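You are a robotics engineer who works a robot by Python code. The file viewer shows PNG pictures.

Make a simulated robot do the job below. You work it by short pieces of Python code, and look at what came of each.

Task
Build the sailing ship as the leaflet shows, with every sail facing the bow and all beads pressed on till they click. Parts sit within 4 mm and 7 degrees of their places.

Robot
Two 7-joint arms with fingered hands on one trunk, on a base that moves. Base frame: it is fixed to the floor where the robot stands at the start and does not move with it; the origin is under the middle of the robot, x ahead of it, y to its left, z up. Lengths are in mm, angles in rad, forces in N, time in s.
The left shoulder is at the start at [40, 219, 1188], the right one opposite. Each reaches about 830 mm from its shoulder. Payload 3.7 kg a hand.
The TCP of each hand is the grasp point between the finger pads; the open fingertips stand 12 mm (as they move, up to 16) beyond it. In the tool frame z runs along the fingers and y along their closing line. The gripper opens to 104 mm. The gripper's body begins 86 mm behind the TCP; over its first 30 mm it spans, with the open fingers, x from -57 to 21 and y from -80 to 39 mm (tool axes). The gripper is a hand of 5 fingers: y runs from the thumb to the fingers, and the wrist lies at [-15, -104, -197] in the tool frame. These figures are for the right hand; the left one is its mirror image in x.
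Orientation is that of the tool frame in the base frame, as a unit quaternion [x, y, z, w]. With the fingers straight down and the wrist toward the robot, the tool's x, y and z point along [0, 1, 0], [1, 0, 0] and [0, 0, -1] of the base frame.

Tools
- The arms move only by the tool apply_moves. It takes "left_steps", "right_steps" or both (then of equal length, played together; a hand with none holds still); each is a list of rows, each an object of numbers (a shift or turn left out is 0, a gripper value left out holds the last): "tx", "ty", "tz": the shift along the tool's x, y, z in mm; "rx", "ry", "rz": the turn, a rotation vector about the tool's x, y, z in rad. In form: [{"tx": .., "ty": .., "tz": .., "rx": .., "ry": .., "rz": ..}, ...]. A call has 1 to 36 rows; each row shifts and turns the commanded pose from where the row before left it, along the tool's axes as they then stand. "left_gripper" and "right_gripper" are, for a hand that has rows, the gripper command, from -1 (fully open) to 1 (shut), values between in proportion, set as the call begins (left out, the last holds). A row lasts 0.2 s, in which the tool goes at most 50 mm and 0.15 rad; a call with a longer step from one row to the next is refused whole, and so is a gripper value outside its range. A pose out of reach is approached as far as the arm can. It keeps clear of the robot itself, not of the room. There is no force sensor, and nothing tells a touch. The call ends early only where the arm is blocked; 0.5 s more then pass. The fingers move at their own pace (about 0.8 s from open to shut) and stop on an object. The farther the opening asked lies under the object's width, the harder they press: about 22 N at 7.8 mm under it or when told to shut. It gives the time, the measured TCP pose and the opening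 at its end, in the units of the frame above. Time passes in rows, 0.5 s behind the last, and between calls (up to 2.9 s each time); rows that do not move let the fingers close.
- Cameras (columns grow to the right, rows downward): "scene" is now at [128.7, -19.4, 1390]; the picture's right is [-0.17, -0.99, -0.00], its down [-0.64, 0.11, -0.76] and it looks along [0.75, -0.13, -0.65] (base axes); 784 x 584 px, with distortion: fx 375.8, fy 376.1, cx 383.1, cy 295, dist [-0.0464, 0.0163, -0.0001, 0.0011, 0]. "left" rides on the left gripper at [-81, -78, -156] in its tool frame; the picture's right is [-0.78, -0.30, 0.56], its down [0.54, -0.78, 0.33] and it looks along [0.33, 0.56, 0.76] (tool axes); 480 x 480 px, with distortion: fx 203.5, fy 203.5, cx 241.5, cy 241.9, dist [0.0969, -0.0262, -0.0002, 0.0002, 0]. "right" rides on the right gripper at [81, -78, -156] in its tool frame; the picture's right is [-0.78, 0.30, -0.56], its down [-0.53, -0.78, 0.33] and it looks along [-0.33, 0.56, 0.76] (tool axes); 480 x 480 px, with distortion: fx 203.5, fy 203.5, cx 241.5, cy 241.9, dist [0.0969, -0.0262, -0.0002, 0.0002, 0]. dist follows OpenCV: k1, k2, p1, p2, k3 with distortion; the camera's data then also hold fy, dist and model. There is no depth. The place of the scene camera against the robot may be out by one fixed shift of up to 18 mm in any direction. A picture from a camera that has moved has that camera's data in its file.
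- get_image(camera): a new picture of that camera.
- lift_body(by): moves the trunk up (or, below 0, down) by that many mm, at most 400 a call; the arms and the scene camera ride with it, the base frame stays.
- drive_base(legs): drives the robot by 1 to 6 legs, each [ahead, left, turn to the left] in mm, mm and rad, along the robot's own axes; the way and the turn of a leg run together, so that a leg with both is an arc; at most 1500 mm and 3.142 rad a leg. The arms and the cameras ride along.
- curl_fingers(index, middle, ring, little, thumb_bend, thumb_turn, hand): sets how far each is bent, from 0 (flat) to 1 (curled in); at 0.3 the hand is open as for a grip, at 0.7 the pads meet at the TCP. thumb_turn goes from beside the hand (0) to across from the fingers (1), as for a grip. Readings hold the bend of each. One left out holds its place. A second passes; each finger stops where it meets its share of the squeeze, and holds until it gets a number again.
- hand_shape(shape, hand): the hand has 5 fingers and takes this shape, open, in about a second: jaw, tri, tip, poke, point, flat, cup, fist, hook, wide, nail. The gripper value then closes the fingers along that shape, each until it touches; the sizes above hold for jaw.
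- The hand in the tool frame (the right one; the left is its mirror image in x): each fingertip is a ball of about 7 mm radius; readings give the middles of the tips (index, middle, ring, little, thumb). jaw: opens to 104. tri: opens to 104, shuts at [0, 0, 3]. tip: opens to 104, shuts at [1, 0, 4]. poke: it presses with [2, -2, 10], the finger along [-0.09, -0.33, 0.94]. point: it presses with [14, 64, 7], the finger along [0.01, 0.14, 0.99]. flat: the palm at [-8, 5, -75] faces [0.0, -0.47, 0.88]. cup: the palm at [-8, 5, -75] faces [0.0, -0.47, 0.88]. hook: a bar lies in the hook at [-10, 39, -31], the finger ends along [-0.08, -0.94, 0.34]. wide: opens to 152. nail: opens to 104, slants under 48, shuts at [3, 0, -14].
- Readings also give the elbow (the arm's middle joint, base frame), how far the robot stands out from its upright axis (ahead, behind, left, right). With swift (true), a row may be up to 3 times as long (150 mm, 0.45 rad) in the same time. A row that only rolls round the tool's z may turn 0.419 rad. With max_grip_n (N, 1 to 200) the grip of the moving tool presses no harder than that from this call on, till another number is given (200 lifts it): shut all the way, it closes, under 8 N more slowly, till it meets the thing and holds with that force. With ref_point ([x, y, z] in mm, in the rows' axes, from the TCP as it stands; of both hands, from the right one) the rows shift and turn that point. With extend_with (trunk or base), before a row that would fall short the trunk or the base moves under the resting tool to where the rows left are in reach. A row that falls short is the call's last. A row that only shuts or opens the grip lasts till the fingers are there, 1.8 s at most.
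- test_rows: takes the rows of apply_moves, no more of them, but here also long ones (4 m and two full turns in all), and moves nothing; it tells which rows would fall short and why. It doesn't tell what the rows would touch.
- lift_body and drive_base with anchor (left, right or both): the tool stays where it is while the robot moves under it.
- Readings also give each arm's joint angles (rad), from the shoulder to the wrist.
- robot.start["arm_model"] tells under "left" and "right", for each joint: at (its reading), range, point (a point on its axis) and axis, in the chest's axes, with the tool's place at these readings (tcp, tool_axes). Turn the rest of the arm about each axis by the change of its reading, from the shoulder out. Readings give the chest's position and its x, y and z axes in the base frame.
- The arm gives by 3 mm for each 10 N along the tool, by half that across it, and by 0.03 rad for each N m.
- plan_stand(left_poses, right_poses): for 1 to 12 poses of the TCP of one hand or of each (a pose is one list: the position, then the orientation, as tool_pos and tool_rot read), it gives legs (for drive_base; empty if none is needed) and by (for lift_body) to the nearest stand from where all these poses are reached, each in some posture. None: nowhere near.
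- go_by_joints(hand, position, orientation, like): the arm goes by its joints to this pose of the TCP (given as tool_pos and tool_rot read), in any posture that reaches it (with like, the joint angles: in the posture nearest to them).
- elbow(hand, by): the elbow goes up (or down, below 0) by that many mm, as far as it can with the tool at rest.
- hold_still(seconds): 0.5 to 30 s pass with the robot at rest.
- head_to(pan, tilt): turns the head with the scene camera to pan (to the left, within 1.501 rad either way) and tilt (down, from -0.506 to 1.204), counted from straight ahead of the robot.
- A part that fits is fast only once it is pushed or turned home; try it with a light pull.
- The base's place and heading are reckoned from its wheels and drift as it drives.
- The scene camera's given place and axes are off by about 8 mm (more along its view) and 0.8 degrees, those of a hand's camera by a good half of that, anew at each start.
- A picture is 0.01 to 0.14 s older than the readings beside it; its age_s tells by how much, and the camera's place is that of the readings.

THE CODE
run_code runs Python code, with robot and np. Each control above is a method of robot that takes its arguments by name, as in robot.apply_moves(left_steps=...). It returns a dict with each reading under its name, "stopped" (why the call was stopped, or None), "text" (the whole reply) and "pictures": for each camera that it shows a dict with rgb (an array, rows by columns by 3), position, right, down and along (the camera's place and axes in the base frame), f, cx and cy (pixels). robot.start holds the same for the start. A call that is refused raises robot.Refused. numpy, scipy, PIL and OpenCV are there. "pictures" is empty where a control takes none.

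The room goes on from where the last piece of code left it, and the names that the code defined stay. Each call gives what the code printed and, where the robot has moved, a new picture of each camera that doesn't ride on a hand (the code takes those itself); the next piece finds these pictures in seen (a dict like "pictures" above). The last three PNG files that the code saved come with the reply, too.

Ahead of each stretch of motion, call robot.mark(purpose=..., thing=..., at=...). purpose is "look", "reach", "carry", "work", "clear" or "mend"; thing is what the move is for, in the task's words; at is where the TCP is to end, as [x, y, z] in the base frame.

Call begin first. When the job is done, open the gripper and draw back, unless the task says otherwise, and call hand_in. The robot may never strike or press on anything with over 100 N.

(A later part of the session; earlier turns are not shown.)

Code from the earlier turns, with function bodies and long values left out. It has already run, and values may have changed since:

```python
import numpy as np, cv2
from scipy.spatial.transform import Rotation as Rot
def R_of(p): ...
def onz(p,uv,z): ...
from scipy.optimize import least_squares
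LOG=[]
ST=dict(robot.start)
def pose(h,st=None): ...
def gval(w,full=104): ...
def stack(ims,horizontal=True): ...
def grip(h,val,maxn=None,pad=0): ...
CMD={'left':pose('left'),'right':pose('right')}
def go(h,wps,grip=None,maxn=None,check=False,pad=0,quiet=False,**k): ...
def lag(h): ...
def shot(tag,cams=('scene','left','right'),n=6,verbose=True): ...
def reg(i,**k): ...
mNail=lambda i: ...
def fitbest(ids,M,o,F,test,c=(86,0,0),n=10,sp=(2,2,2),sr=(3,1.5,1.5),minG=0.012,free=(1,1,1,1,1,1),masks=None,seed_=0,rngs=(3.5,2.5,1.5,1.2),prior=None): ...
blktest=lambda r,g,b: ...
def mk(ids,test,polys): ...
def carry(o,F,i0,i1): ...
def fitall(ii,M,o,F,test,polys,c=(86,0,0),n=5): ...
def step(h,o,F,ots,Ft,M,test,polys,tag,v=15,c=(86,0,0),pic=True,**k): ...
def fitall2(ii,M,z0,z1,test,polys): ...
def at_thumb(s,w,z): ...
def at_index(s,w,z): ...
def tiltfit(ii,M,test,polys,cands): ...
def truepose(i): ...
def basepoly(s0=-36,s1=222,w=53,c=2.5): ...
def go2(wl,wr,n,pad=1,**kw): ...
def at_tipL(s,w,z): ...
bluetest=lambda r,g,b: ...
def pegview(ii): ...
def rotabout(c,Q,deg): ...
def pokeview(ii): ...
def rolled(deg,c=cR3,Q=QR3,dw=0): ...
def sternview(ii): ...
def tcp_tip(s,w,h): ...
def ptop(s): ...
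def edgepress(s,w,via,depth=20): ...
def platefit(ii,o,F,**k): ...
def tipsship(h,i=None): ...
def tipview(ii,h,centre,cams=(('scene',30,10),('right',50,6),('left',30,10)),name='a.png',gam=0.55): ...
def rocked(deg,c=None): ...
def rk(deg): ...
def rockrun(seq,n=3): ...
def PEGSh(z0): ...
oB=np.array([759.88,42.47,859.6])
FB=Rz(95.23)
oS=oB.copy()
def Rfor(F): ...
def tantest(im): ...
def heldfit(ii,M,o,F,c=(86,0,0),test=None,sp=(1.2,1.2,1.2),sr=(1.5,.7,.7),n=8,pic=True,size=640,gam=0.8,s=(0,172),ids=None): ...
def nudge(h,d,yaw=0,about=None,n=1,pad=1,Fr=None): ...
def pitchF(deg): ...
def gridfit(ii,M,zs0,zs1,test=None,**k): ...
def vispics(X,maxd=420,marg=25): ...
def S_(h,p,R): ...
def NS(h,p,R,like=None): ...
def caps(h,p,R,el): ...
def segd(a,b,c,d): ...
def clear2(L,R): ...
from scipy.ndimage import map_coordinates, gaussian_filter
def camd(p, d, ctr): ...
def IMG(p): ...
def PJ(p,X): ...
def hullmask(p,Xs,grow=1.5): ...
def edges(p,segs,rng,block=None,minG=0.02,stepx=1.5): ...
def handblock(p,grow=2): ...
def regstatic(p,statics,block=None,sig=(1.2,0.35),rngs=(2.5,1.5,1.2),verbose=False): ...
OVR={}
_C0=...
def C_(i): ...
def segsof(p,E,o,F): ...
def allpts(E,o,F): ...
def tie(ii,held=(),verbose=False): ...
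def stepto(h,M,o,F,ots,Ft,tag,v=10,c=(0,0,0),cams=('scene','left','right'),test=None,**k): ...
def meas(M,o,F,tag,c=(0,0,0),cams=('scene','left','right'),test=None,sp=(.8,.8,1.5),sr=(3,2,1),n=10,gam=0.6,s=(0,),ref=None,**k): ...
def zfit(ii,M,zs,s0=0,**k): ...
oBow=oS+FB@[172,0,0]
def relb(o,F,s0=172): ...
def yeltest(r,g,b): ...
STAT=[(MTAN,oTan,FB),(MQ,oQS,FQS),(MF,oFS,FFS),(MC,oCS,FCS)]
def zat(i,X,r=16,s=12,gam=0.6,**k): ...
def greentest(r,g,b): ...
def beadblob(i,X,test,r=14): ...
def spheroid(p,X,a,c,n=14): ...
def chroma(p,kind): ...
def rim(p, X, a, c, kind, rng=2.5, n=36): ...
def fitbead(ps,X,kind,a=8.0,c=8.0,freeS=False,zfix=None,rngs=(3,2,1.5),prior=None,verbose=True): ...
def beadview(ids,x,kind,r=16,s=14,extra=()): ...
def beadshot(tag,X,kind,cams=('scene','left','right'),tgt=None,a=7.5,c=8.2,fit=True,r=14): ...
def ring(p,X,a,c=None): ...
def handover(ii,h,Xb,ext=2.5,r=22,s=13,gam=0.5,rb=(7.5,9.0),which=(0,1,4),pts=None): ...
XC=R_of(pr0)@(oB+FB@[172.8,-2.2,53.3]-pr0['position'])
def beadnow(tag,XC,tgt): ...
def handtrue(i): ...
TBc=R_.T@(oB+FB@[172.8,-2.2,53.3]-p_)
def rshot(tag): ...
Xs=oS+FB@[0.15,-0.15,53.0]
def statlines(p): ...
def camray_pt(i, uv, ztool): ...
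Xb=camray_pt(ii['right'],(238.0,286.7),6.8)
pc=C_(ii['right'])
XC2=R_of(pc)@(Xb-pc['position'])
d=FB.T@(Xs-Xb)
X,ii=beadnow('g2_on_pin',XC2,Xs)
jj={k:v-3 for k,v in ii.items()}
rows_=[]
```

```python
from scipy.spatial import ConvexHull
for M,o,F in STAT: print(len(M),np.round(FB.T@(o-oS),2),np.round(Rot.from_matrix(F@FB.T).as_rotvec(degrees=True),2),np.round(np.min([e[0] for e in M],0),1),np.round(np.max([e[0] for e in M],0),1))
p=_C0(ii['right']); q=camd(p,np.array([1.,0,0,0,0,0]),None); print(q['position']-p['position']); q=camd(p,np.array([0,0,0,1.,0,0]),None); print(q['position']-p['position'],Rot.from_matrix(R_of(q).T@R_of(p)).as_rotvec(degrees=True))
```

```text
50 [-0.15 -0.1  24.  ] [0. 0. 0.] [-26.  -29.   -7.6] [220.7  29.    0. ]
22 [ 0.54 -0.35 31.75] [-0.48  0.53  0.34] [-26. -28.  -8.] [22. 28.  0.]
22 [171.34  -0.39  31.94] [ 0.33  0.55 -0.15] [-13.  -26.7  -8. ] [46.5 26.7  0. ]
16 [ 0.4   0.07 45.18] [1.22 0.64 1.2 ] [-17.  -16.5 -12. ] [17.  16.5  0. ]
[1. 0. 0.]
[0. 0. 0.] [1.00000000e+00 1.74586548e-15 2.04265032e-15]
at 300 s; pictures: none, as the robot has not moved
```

```python
def solid(pts,shrink=0.25):
    eq=ConvexHull(np.array(pts,float)).equations; eq=np.unique(np.round(eq,4),axis=0); eq[:,3]+=shrink; return eq
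def visible(X,cam,occ):
    v=np.ones(len(X),bool); D=cam-X
    for eq in occ:
        a=X@eq[:,:3].T+eq[:,3]; b=D@eq[:,:3].T
        with np.errstate(divide='ignore',invalid='ignore'): t=-a/b
        lo=np.where(b<0,t,-np.inf).max(1); hi=np.where(b>0,t,np.inf).min(1)
        v&=~((np.maximum(lo,0.004)<np.minimum(hi,1)))
    return v
def sphpts(X,r): 
    g=np.random.default_rng(0).normal(size=(60,3)); return X+r*g/np.linalg.norm(g,axis=1)[:,None]
XOCC={'g1':solid(sphpts(oBow+[0,0,39],9),0)}     # further things that hide edges
def occs(): return [solid(allpts(*s)) for s in STAT]+list(XOCC.values())
def vissegs(p,statics,occ,step=3.0):
    out=[]
    for s in statics:
        for A,B in segsof(p,*s):
            n=max(1,int(np.linalg.norm(B-A)/step)); t=np.linspace(0,1,n+1); P=A+t[:,None]*(B-A); v=visible((P[1:]+P[:-1])/2,np.array(p['position']),occ)
            k=0
            while k<n:
                if v[k]:
                    j=k
                    while j+1<n and v[j+1]: j+=1
                    out.append((P[k],P[j+1])); k=j+1
                else: k+=1
    return out
def segsamples(p,segs,block=None,stepx=1.5):
    Xs=[];Ts=[]
    for A,B in segs:
        if (A-p['position'])@p['along']<20 or (B-p['position'])@p['along']<20: continue
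        uv=PJ(p,np.array([A,B])); L=np.linalg.norm(uv[1]-uv[0])
        if L<2 or L>900: continue
        n=max(1,int((L-1.5)/stepx)); t=(0.9+(np.arange(n)+0.5)/n*(L-1.8))/L
        Xs.append(A+t[:,None]*(B-A)); Ts.append(np.tile((B-A)/np.linalg.norm(B-A),(n,1)))
    X=np.vstack(Xs);T=np.vstack(Ts); u=PJ(p,X); t=PJ(p,X+0.2*T)-u; t/=np.linalg.norm(t,axis=1)[:,None]; nn=np.c_[-t[:,1],t[:,0]]
    H,W=p['rgb'].shape[:2]; ok=(u[:,0]>8)&(u[:,0]<W-9)&(u[:,1]>8)&(u[:,1]<H-9)
    if block is not None:
        ui=np.clip(np.round(u).astype(int),0,[W-1,H-1]); ok&=~block[ui[:,1],ui[:,0]]
    return X[ok],u[ok],nn[ok]
def gradat(p,u,nn):
    im=IMG(p); f=lambda q: np.stack([map_coordinates(im[...,c],[q[...,1],q[...,0]],order=1,mode='nearest') for c in range(3)],-1)
    return np.linalg.norm(f(u+0.5*nn)-f(u-0.5*nn),axis=-1)
def reg2(p,segs,block,R=5,sig=(2.0,0.4),verbose=False):
    X,u,nn=segsamples(p,segs,block)
    if len(X)<15: return p,0
    g=np.arange(-R,R+.01,0.5); S=np.array([(a,b) for a in g for b in g])
    G=gradat(p,u[None]+S[:,None],nn[None]); sc=np.minimum(G,0.15).mean(1)*(1-0.15*(S**2).sum(1)/R**2); s=S[np.argmax(sc)]
    dist=np.median((X-p['position'])@p['along']); f_=p['f']; d=np.r_[-(s[0]*np.array(p['right'])+s[1]*np.array(p['down']))*dist/f_,0,0,0]; Sg=np.r_[[sig[0]]*3,[sig[1]]*3]
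    for rg in (1.8,1.3,1.1):
        X,u,nn,w=edges(camd(p,d,None),segs,rg,block)
        if len(X)<15: return p,0
        sc=1/np.sqrt(max(1,len(X)/60))
        f=lambda d_: np.r_[((PJ(camd(p,d_,None),X)-u)*nn).sum(1)*w/0.35*sc,d_/Sg]
        def rho(z):
            z=np.array(z); o=np.empty((3,len(z))); c2=sc**2; o[0]=c2*np.log1p(z/c2); o[1]=1/(1+z/c2); o[2]=-1/c2/(1+z/c2)**2
            o[0,-6:]=z[-6:]; o[1,-6:]=1; o[2,-6:]=0; return o
        d=least_squares(f,d,loss=rho,max_nfev=15).x
    if verbose: print('reg2',p.get('cam'),'shift',s,'n',len(X),'d',np.round(d,2),'med %.2f'%np.median(np.abs(((PJ(camd(p,d,None),X)-u)*nn).sum(1))))
    return camd(p,d,None),len(X)
def handpts(h,st=None):
    p_,R_=pose(h,st); m=1 if h=='right' else -1; st=ST if st is None else st
    T=np.array(st[h+'_fingertips'],float); T=T[T[:,2]>-30] if (T[:,2]>-30).any() else T
    cube=np.array([[a,b,c] for a in (-9,9) for b in (-9,9) for c in (-9,9)])
    P=np.vstack([(T[:,None]+cube[None]).reshape(-1,3),[[x*m,y,z] for x in (-45,22) for y in (-55,45) for z in (-50,-130)]])
    return p_+P@R_.T
def tie(ii,held=(),verbose=False,hands=('right',)):
    occ=occs()
    for i in ii.values():
        p=_C0(i); blk=handblock(p)
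        for Xs in held: blk=blk|hullmask(p,Xs,3)
        for h in hands: blk=blk|hullmask(p,handpts(h,LOG[i]['st']),1)
        OVR[i],n_=reg2(p,vissegs(p,STAT,occ),blk,verbose=verbose)
def statlines(p): return [list(s) for s in vissegs(p,STAT,occs())]
rows_=[]
for s_ in (jj,ii):
    tie(s_,verbose=True)
    pc=C_(s_['right']); print(np.round(FB.T@(pc['position']+R_of(pc).T@XC2-Xs),2))
    ims=[]
    for cam,r_,sc in (('right',40,8),('scene',32,10),('left',32,10)):
        i=s_[cam]; p=C_(i)
        ims.append(zat(i,oS+FB@[12,0,45],r=r_,s=sc,gam=0.6,lines=statlines(p)))
    rows_.append(stack(ims))
stack(rows_,horizontal=False).save('a.png')
```

```text
reg2 scene shift [-1.  0.] n 452 d [ 1.1   0.02 -0.08 -0.36 -0.13  0.32] med 0.24
reg2 left shift [0.  0.5] n 274 d [ 1.24 -3.53 -0.52 -0.27  0.37  0.31] med 0.22
reg2 right shift [-1.5 -0.5] n 691 d [ 1.28 -1.72 -1.88 -0.11 -0.    0.63] med 0.19
[-0.04 -0.71 12.65]
reg2 scene shift [-0.5  0. ] n 431 d [ 1.11  0.09 -0.29 -0.35 -0.13  0.31] med 0.23
reg2 left shift [0.  0.5] n 260 d [ 1.24 -3.7  -0.56 -0.24  0.38  0.35] med 0.21
reg2 right shift [-0.5  0.5] n 629 d [ 1.56 -1.64 -1.5  -0.13  0.09  0.7 ] med 0.15
[ 0.06 -0.34  6.34]
at 300 s; pictures: a.png
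```

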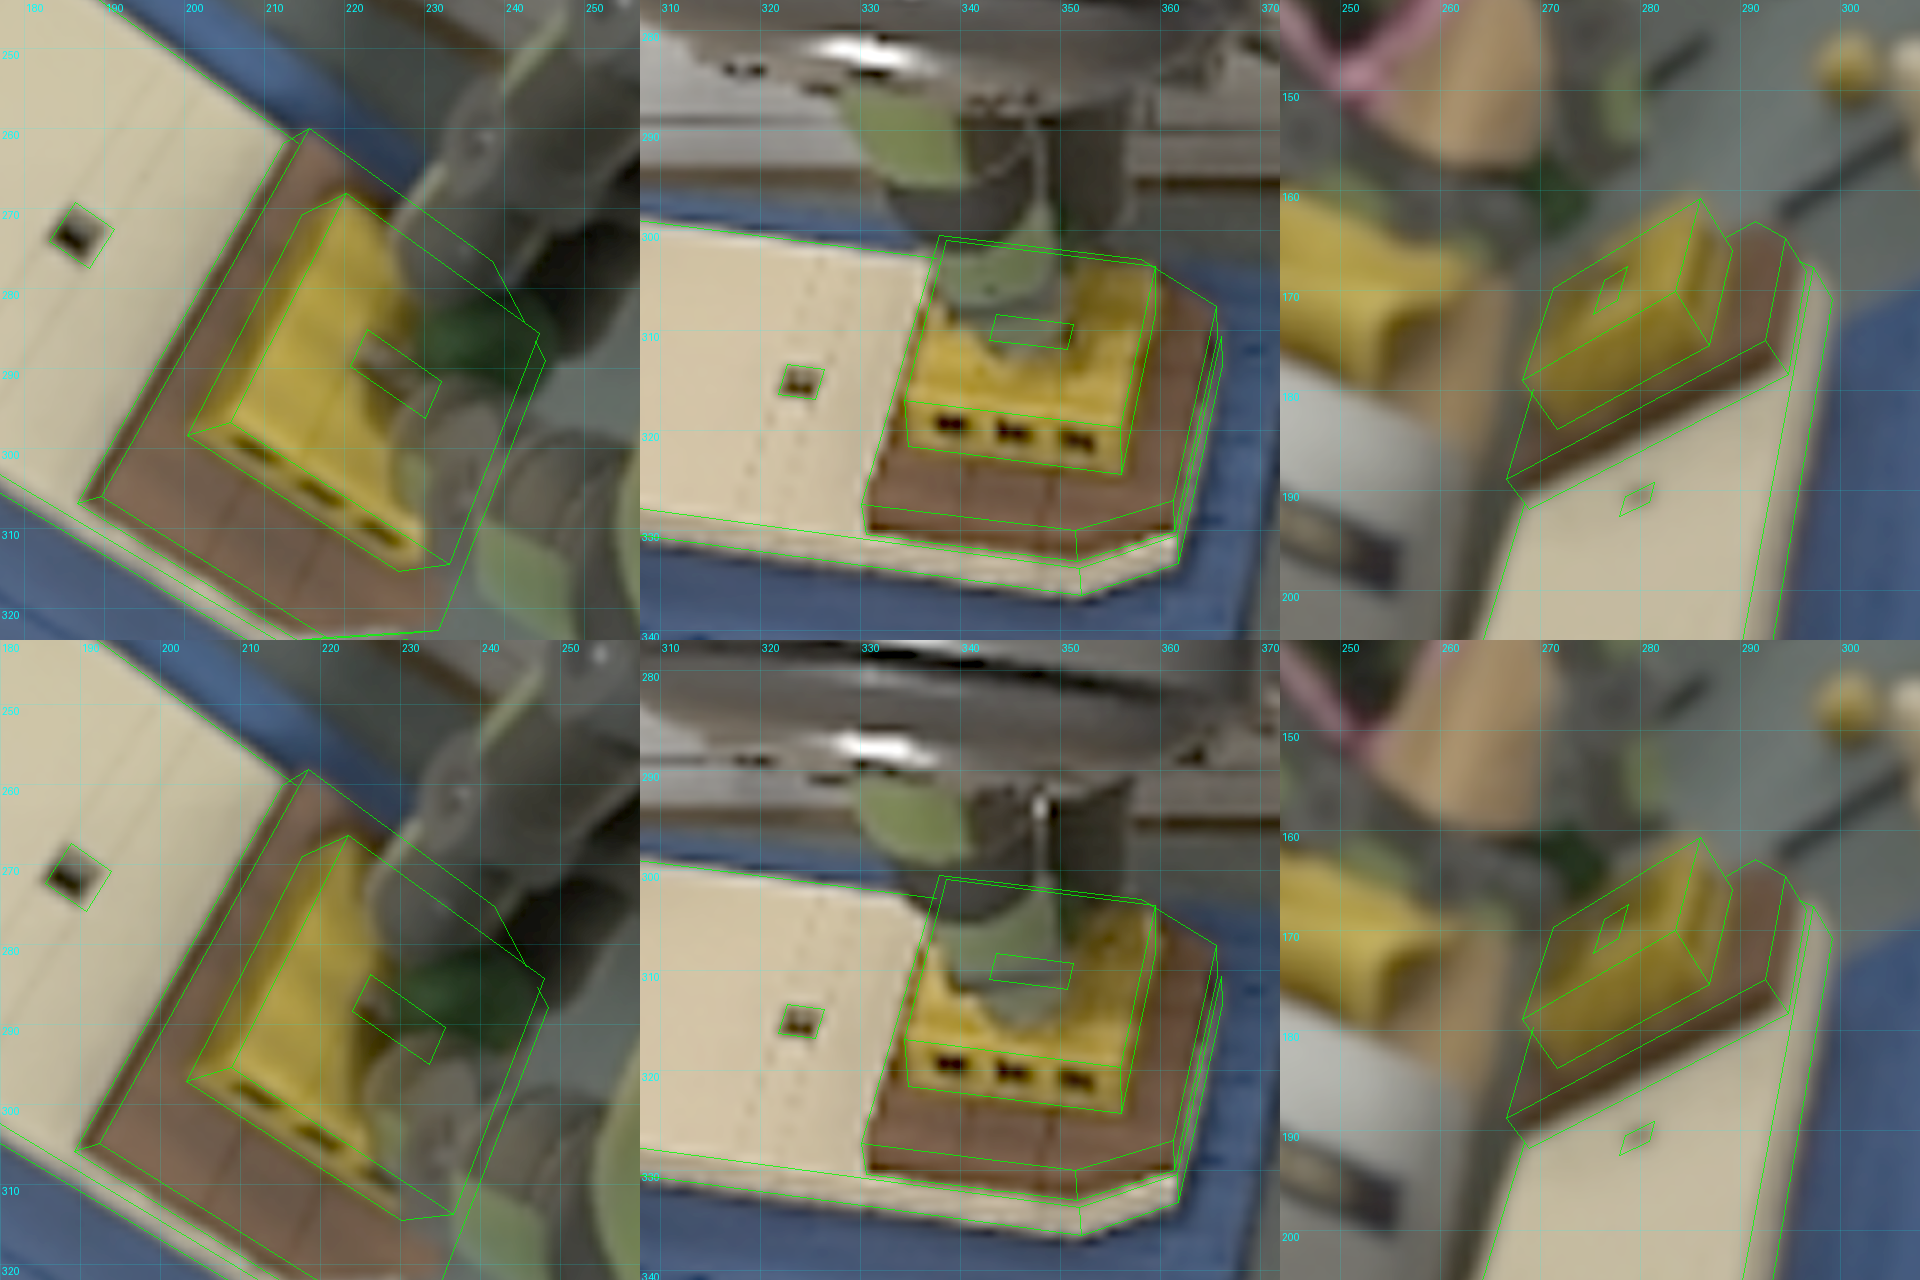

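```python
robot.mark(purpose='work',thing='second green bead (press on the stern pin)',at=(CMD['right'][0]-[0,0,7]).tolist())
nudge('right',[0,0.2,-7.0],n=3)
X,ii=beadnow('g2_down_pin',XC2,Xs)
```

```text
right t 300.6 at [758.2  43.7 919.9] yaw 10.3 meas-cmd [-2.5 -1.9 -0.3] deg [-0.16 -0.01  0.3 ] w 7.1 q [ 1.03  0.52 -1.18  1.98  0.5  -1.87  1.52]
bead - target [ 2.7  -0.62 -2.41] h 50.6 tips [[8.6, 3.8, 3.1], [-9.3, 4.2, 2.0], [-0.5, -11.3, 1.0]]
at 301 s; pictures: scene, a.png
```

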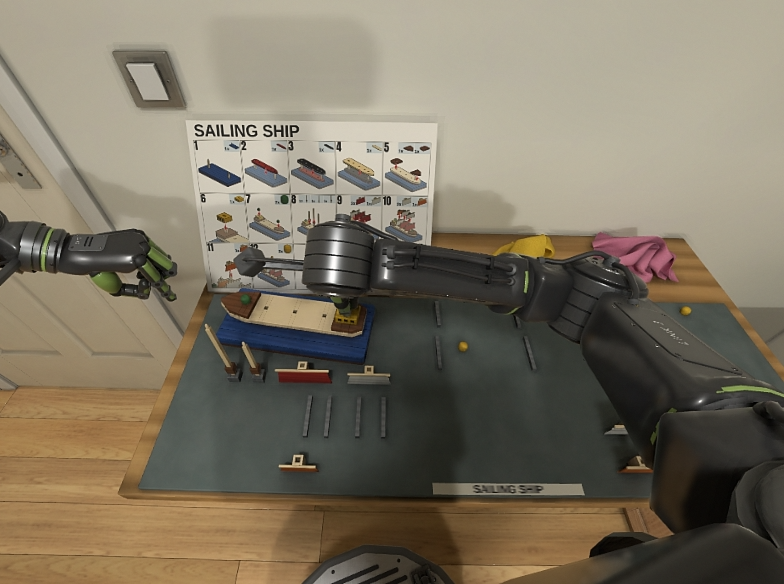

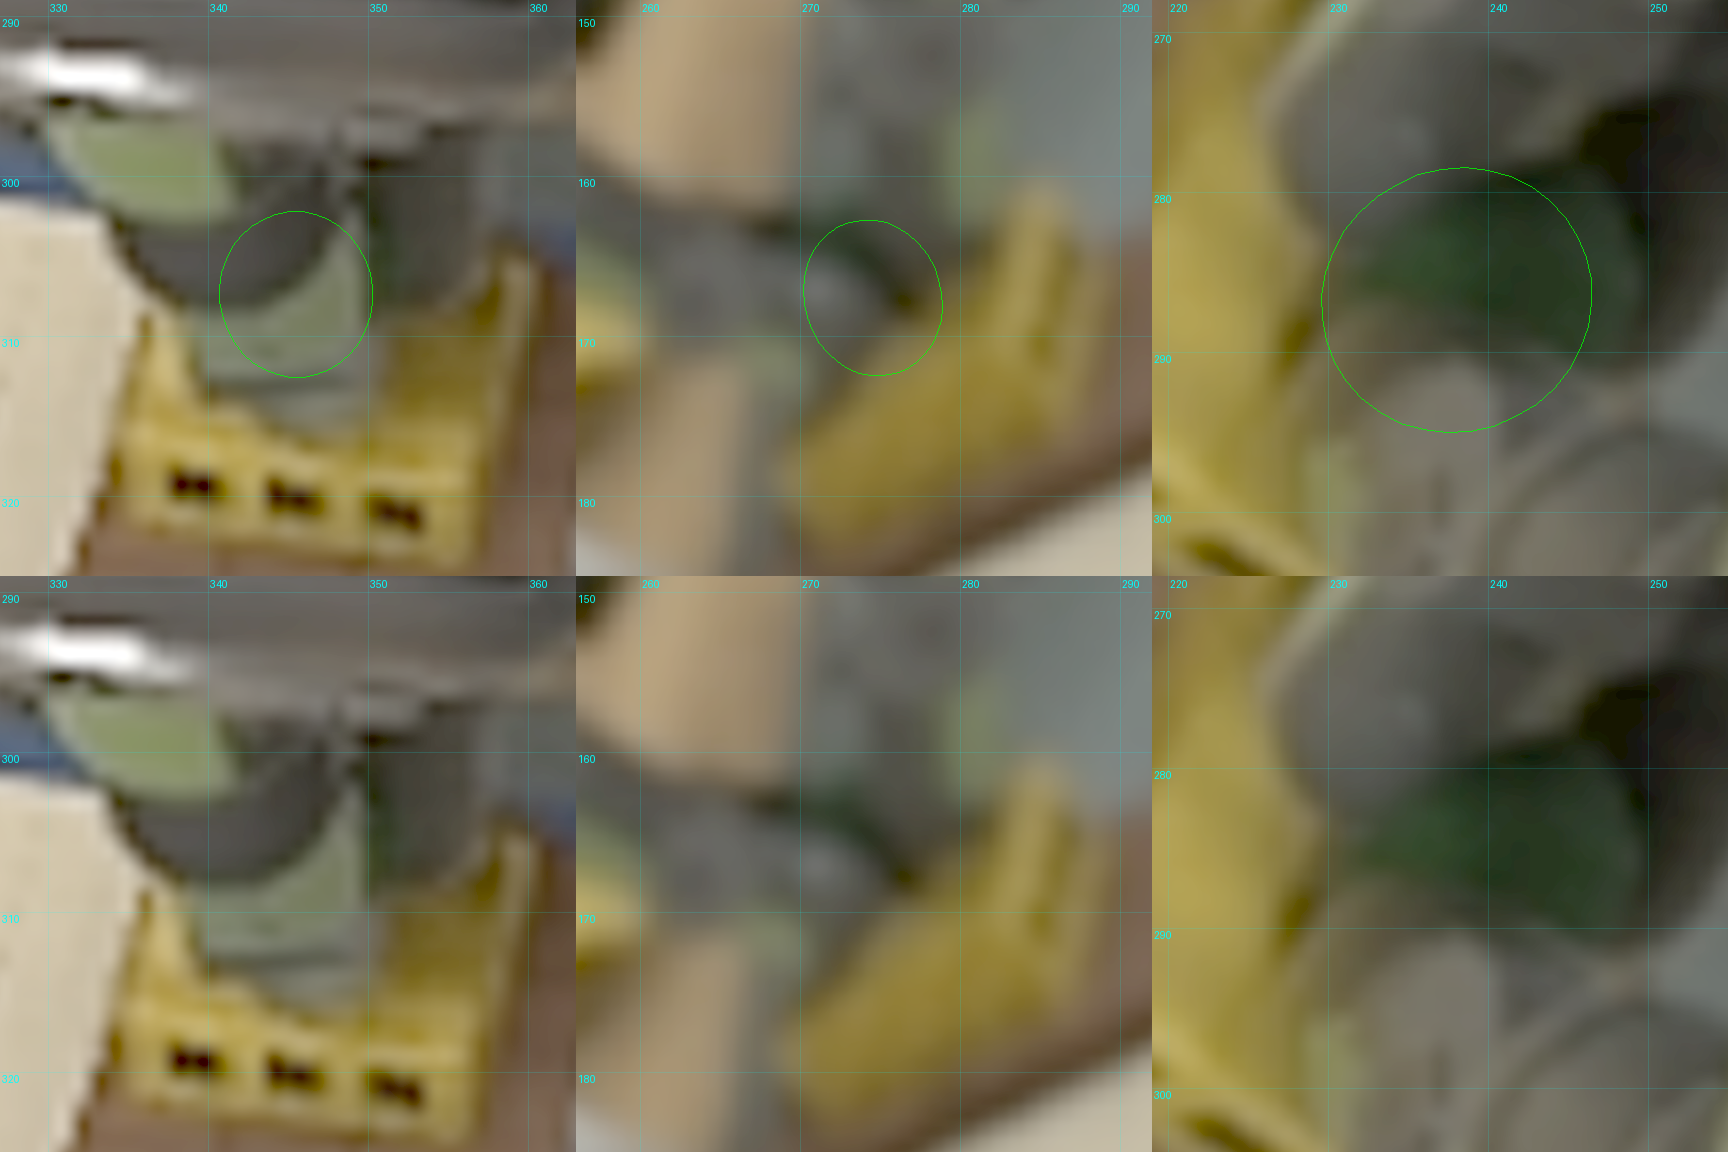

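```python
tie(ii,verbose=True)
i=ii['right']; p=C_(i)
for h_ in (53,55,57,59,61):
    print(h_,np.round(FB.T@(onz(p,(241.0,284.6),oS[2]+h_)-oS),2))
ph_,Rh=handtrue(i); print(np.round(FB.T@(ph_-oS),2), tipsship('right',i))
Xt=oS+[0,0,57]
stack([stack([zat(i,oS+FB@[12,0,45],r=40,s=8,gam=0.6,lines=statlines(p)),zat(i,Xt,r=16,s=20,gam=0.4,lines=[ring(p,Xt,7.5,7.5)])]),
 stack([zat(ii['left'],Xt,r=16,s=20,gam=0.4,lines=[ring(C_(ii['left']),Xt,7.5,7.5)]),zat(ii['scene'],Xt,r=16,s=20,gam=0.4,lines=[ring(C_(ii['scene']),Xt,7.5,7.5)])])],horizontal=False).save('a.png')
```

```text
reg2 scene shift [-0.5  0. ] n 419 d [ 1.14  0.1  -0.37 -0.32 -0.13  0.3 ] med 0.25
reg2 left shift [0.  0.5] n 250 d [ 1.56 -3.93 -0.66 -0.16  0.34  0.31] med 0.21
reg2 right shift [-1.  0.] n 700 d [ 1.32 -1.95 -1.91 -0.01 -0.03  0.69] med 0.21
53 [-0.66 -3.03 53.  ]
55 [ 0.28 -2.   55.  ]
57 [ 1.23 -0.96 57.  ]
59 [ 2.18  0.07 59.  ]
61 [ 3.13  1.1  61.  ]
[-0.38 -2.05 57.47] [[  7.2  -4.6  55.5]
 [-10.5  -6.8  56.6]
 [-26.8  -0.3 123.5]
 [-38.7  -1.2 129.2]
 [ -3.3   9.5  57.6]]
at 301 s; pictures: a.png
```

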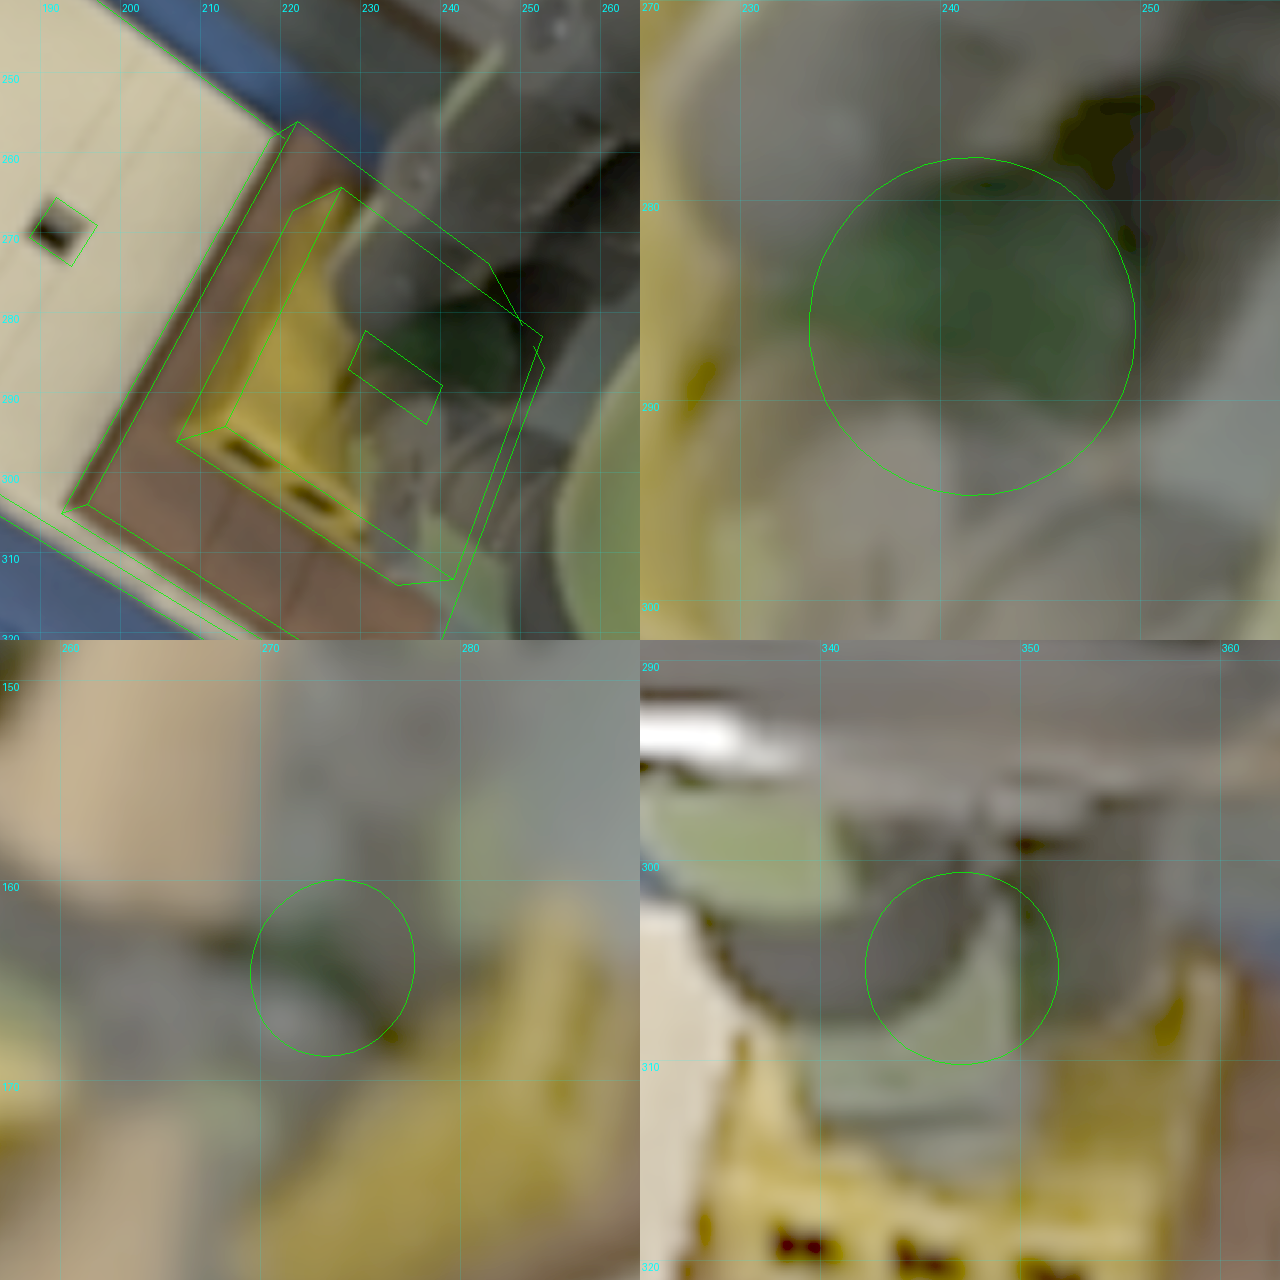

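```python
def beadshot(tag,X,kind,cams=('scene','left','right'),tgt=None,a=7.5,c=7.8,fit=True,r=14,fitcams=None):
    ii=shot(tag,cams=cams,verbose=False); tie(ii,[sphpts(X,10)])
    ids=list(ii.values()); x=np.r_[X,a,c]
    if fit: x=fitbead([C_(ii[k]) for k in (fitcams or cams)],X,kind,a,c)
    print('ship',np.round(FB.T@(x[:3]-oS),2))
    stack([stack([zat(i,x[:3],r=r,s=20,gam=0.5,lines=[ring(C_(i),x[:3],a,c)]) for i in ids]),stack([zat(i,x[:3],r=r,s=20,gam=0.5) for i in ids])],horizontal=False).save('a.png')
    return x,ii
def beadnow(tag,XC,tgt,a=7.5,c=7.8):
    p_,R_=pose('right'); X=p_+R_@TBc
    ii=shot(tag,verbose=False); tie(ii,[sphpts(X,11)])
    pc=C_(ii['right']); X=pc['position']+R_of(pc).T@XC; print('bead - target',np.round(FB.T@(X-tgt),2),'h %.1f'%(X[2]-oB[2]),'tips',[ST['right_fingertips'][k] for k in (0,1,4)])
    stack([stack([zat(i,X,r=18,s=16,gam=0.5,lines=[ring(C_(i),X,a,c)]) for i in ii.values()]),stack([zat(i,X,r=18,s=16,gam=0.5) for i in ii.values()])],horizontal=False).save('a.png'); return X,ii
c,Q=CMD['right']
grip('right',gval(24))
go('right',[(c+[0,0,10],Q),(c+[0,0,18]+Q@np.array([0,-4.5,0]),Q)],n=3,blend=1,pad=1)
x,ii=beadshot('g2_released',oS+[0,0,56.5],'g')
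```

```text
right [758.2  43.5 919.6] yaw 10.3 z-axis [ 0.    -0.003 -1.   ] w 26.6 q [ 1.03  0.52 -1.18  1.98  0.5  -1.87  1.52] elbow [728.1, -269.6, 1047.3]
t 302.0 stopped None chest [294.7, -120.1, 1187.4]
[[8.3, 21.5, 3.9], [-7.9, 18.7, 3.6], [-23.7, -7.1, -55.6], [-36.0, -8.9, -61.7], [0.5, -20.6, 3.3]]
right t 303.0 at [753.4  43.5 937.8] yaw 10.3 meas-cmd [-2.9 -1.3 -0.4] deg [-0.16 -0.01  0.3 ] w 25.6 q [ 1.08  0.52 -1.18  2.01  0.55 -1.91  1.54]
bead [759.78  43.62 915.22   7.49   7.8 ] n [29, 36, 36] med 0.53
ship [ 1.15 -0.   55.62]
at 303 s; pictures: scene, a.png
```

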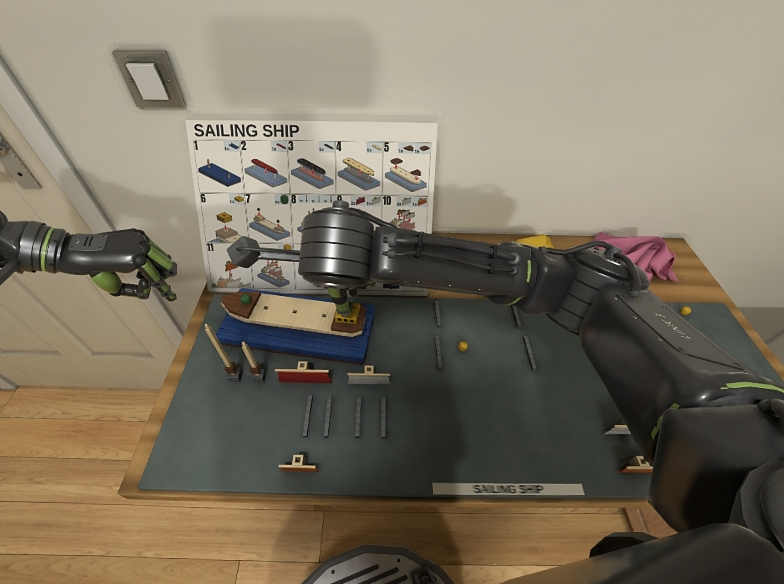

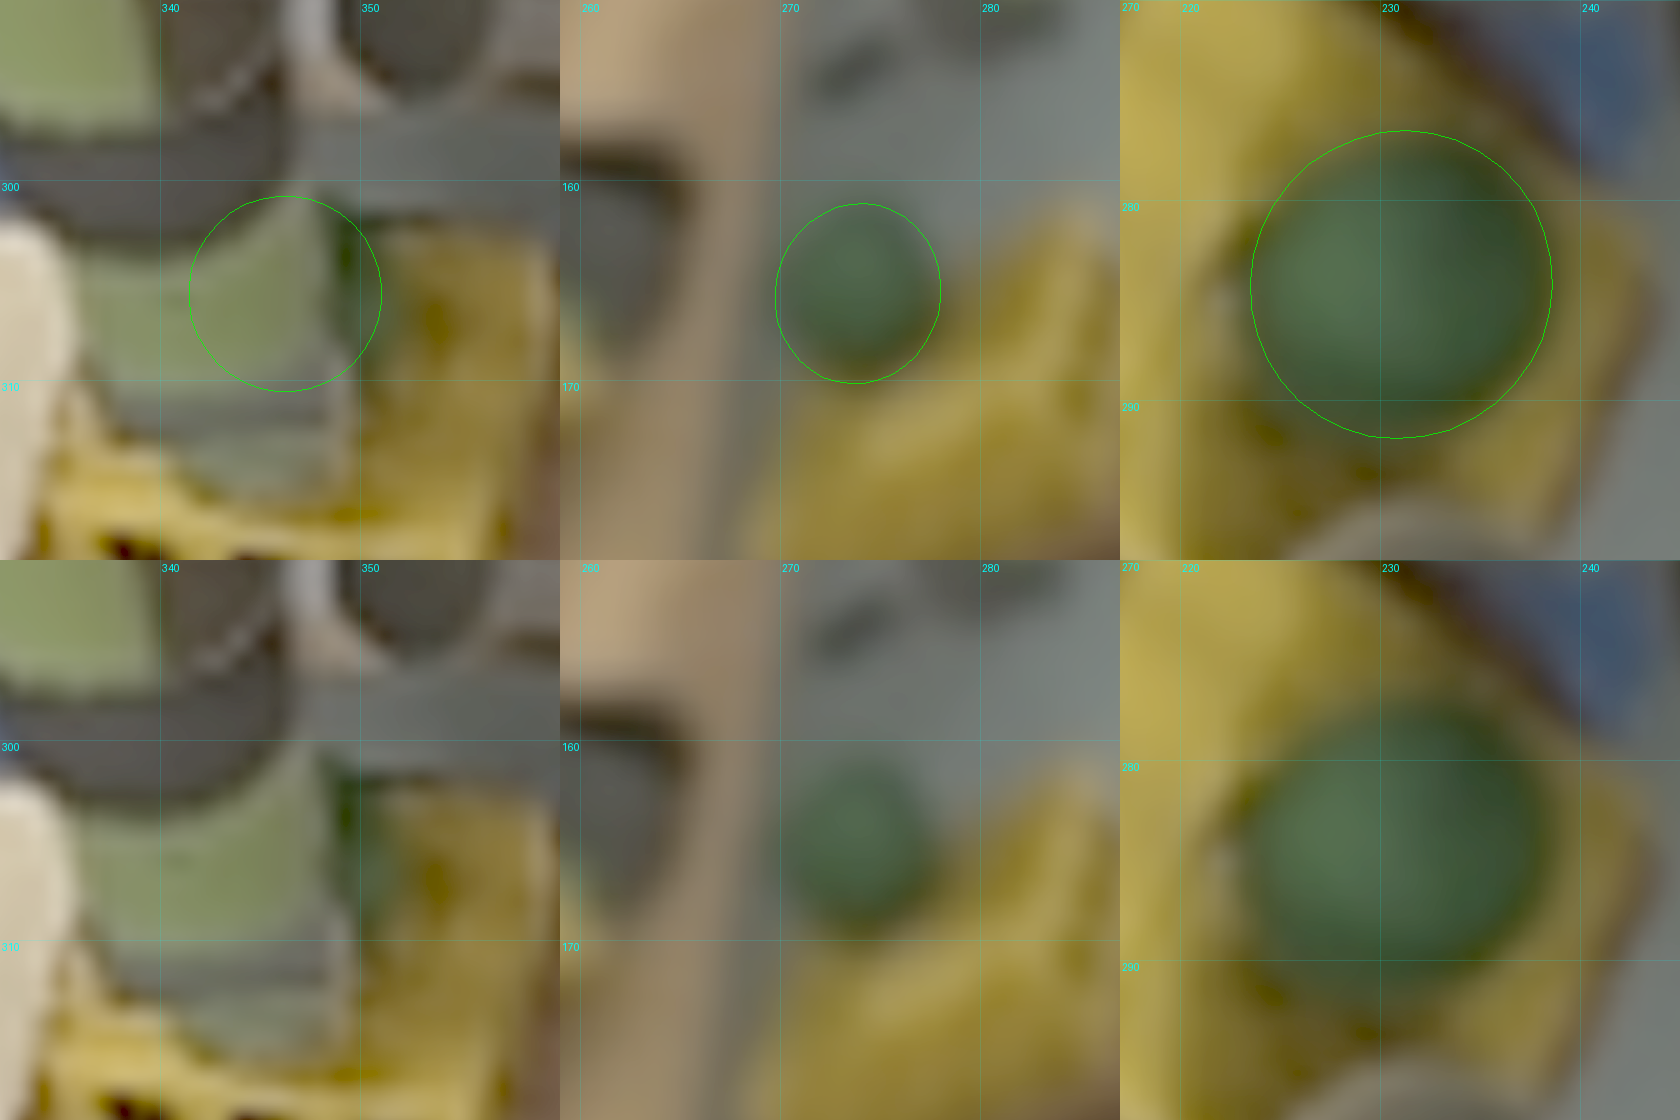

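```python
lag('right')
ph_,Rh=handtrue(ii['right']); Xb=oS+FB@[0.3,0,55.3]
print('bead in hand',np.round(Rh.T@(Xb-ph_),2), ii)
for h_ in (52,53,54,55,56): print(h_,np.round(FB.T@(onz(C_(ii['right']),(230.8,284.6),oS[2]+h_)-oS),2),np.round(FB.T@(onz(C_(ii['left']),(273.8,165.3),oS[2]+h_)-oS),2))
```

```text
right t 303.0 at [753.4  43.5 937.8] yaw 10.3 meas-cmd [-2.9 -1.3 -0.4] deg [-0.16 -0.01  0.3 ] w 25.6 q [ 1.08  0.52 -1.18  2.01  0.55 -1.91  1.54]
bead in hand [ 1.29  3.16 20.69] {'scene': 315, 'left': 316, 'right': 317}
52 [-0.29 -1.18 52.  ] [-10.47  -4.81  52.  ]
53 [ 0.13 -0.7  53.  ] [-7.83 -3.65 53.  ]
54 [ 0.55 -0.23 54.  ] [-5.19 -2.48 54.  ]
55 [ 0.97  0.25 55.  ] [-2.56 -1.31 55.  ]
56 [ 1.38  0.73 56.  ] [ 0.08 -0.15 56.  ]
at 303 s; pictures: none, as the robot has not moved
```

```python
c,Q=CMD['right']
robot.mark(purpose='work',thing='second green bead (press till it clicks)',at=(c-[0,0,16]).tolist())
go('right',[(c-[0,0,3],Q)],grip=gval(3),maxn=22,n=3,blend=1)
print(ST['right_fingertips'])
go('right',[(c-[0,0,16],Q)],n=4,blend=1,pad=1)
print(ST['right_fingertips'])
x,ii=beadshot('g2_press',oS+[0,0,53],'g',fit=False,r=16)
ph_,Rh=handtrue(ii['right']); print(np.round(FB.T@(ph_-oS),2),tipsship('right',ii['right']))
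```

```text
right t 304.1 at [753.   43.6 935.6] yaw 10.3 meas-cmd [-3.3 -1.2  0.4] deg [-0.16 -0.01  0.3 ] w 7.3 q [ 1.07  0.51 -1.18  2.01  0.54 -1.91  1.54]
[[9.4, 8.8, 3.8], [-8.6, 9.3, 3.6], [-23.7, -7.1, -55.6], [-36.0, -8.9, -61.7], [1.6, -12.3, 2.7]]
right t 305.6 at [754.   43.5 929.4] yaw 10.4 meas-cmd [-2.3 -1.3  7.2] deg [ 0.2  -0.47  0.39] w 5.0 q [ 1.06  0.52 -1.19  2.    0.52 -1.89  1.54]
[[8.3, 9.7, 4.0], [-9.0, 2.9, 0.3], [-24.3, -7.0, -55.6], [-35.6, -7.7, -61.9], [0.0, -10.5, 2.6]]
ship [ 0.  0. 53.]
[-1.37  3.01 67.65] [[  8.2  -5.9  64.5]
 [ -9.7  -0.9  68.2]
 [-25.9   7.9 124. ]
 [-37.2   7.5 130.3]
 [ -2.1  13.3  65.8]]
at 306 s; pictures: scene, a.png
```

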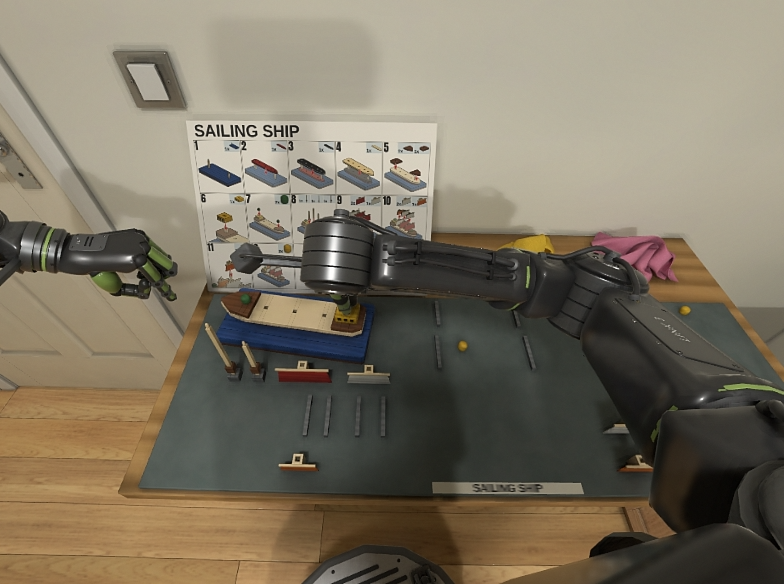

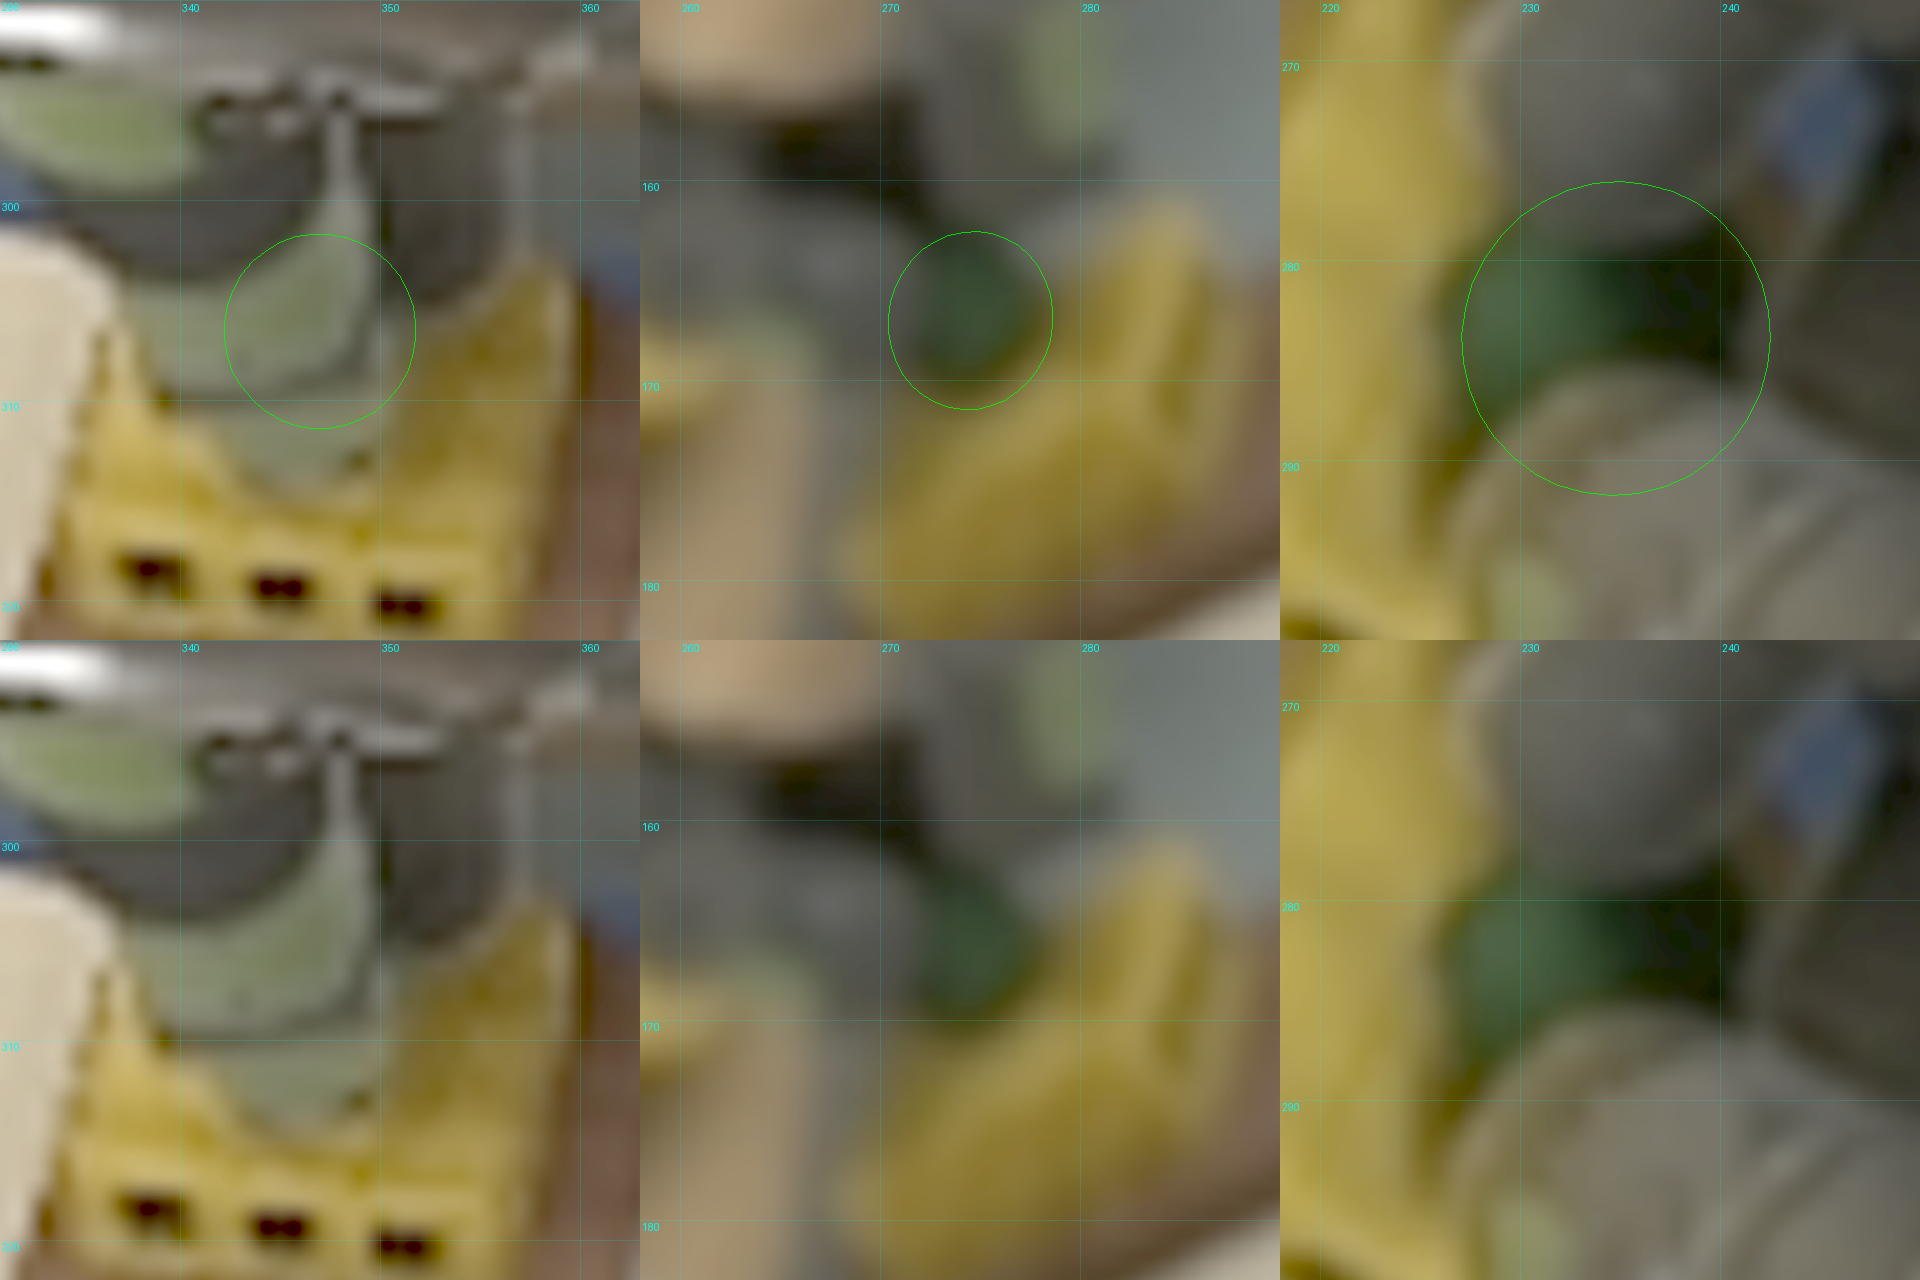

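```python
go('right',[(c-[0,0,19],Q)],n=1,blend=1,pad=1)
print(ST['right_fingertips'])
i0=rshot('g2_press2')
go('right',[(c-[0,0,4]+Q@np.array([0,2,0]),Q)],n=3,blend=1)
go('right',[(c-[0,0,4]+Q@np.array([0,4.5,0]),Q)],grip=gval(30),n=1,blend=1,pad=1)
x,ii=beadshot('g2_pressed',oS+[0,0,53],'g',fitcams=('left','right'))
ph_,Rh=handtrue(ii['right']); print('bead in hand',np.round(Rh.T@(oS+[0,0,53]-ph_),2))
```

```text
right t 306.5 at [754.2  42.4 929.4] yaw 10.2 meas-cmd [-2.1 -2.4 10.2] deg [ 0.2  -0.47  0.23] w 3.0 q [ 1.06  0.52 -1.19  2.    0.52 -1.89  1.54]
[[8.7, 8.9, 4.1], [-9.3, 3.8, 0.5], [-24.3, -7.0, -55.6], [-35.6, -7.7, -61.9], [0.1, -9.0, 3.1]]
right t 307.6 at [756.1  44.5 933.5] yaw 10.3 meas-cmd [-2.2 -0.7 -0.7] deg [-0.07 -0.09  0.3 ] w 4.8 q [ 1.07  0.51 -1.18  2.    0.53 -1.91  1.53]
right t 308.4 at [757.8  44.5 933.1] yaw 10.3 meas-cmd [-2.9 -1.1 -1.1] deg [-0.07 -0.09  0.3 ] w 29.3 q [ 1.07  0.51 -1.17  2.    0.53 -1.9   1.52]
bead [759.35  44.05 913.84   7.5    7.8 ] n [36, 36] med 0.42
ship [ 1.62  0.38 54.24]
bead in hand [ 0.32 -0.74 19.7 ]
at 308 s; pictures: scene, a.png
```

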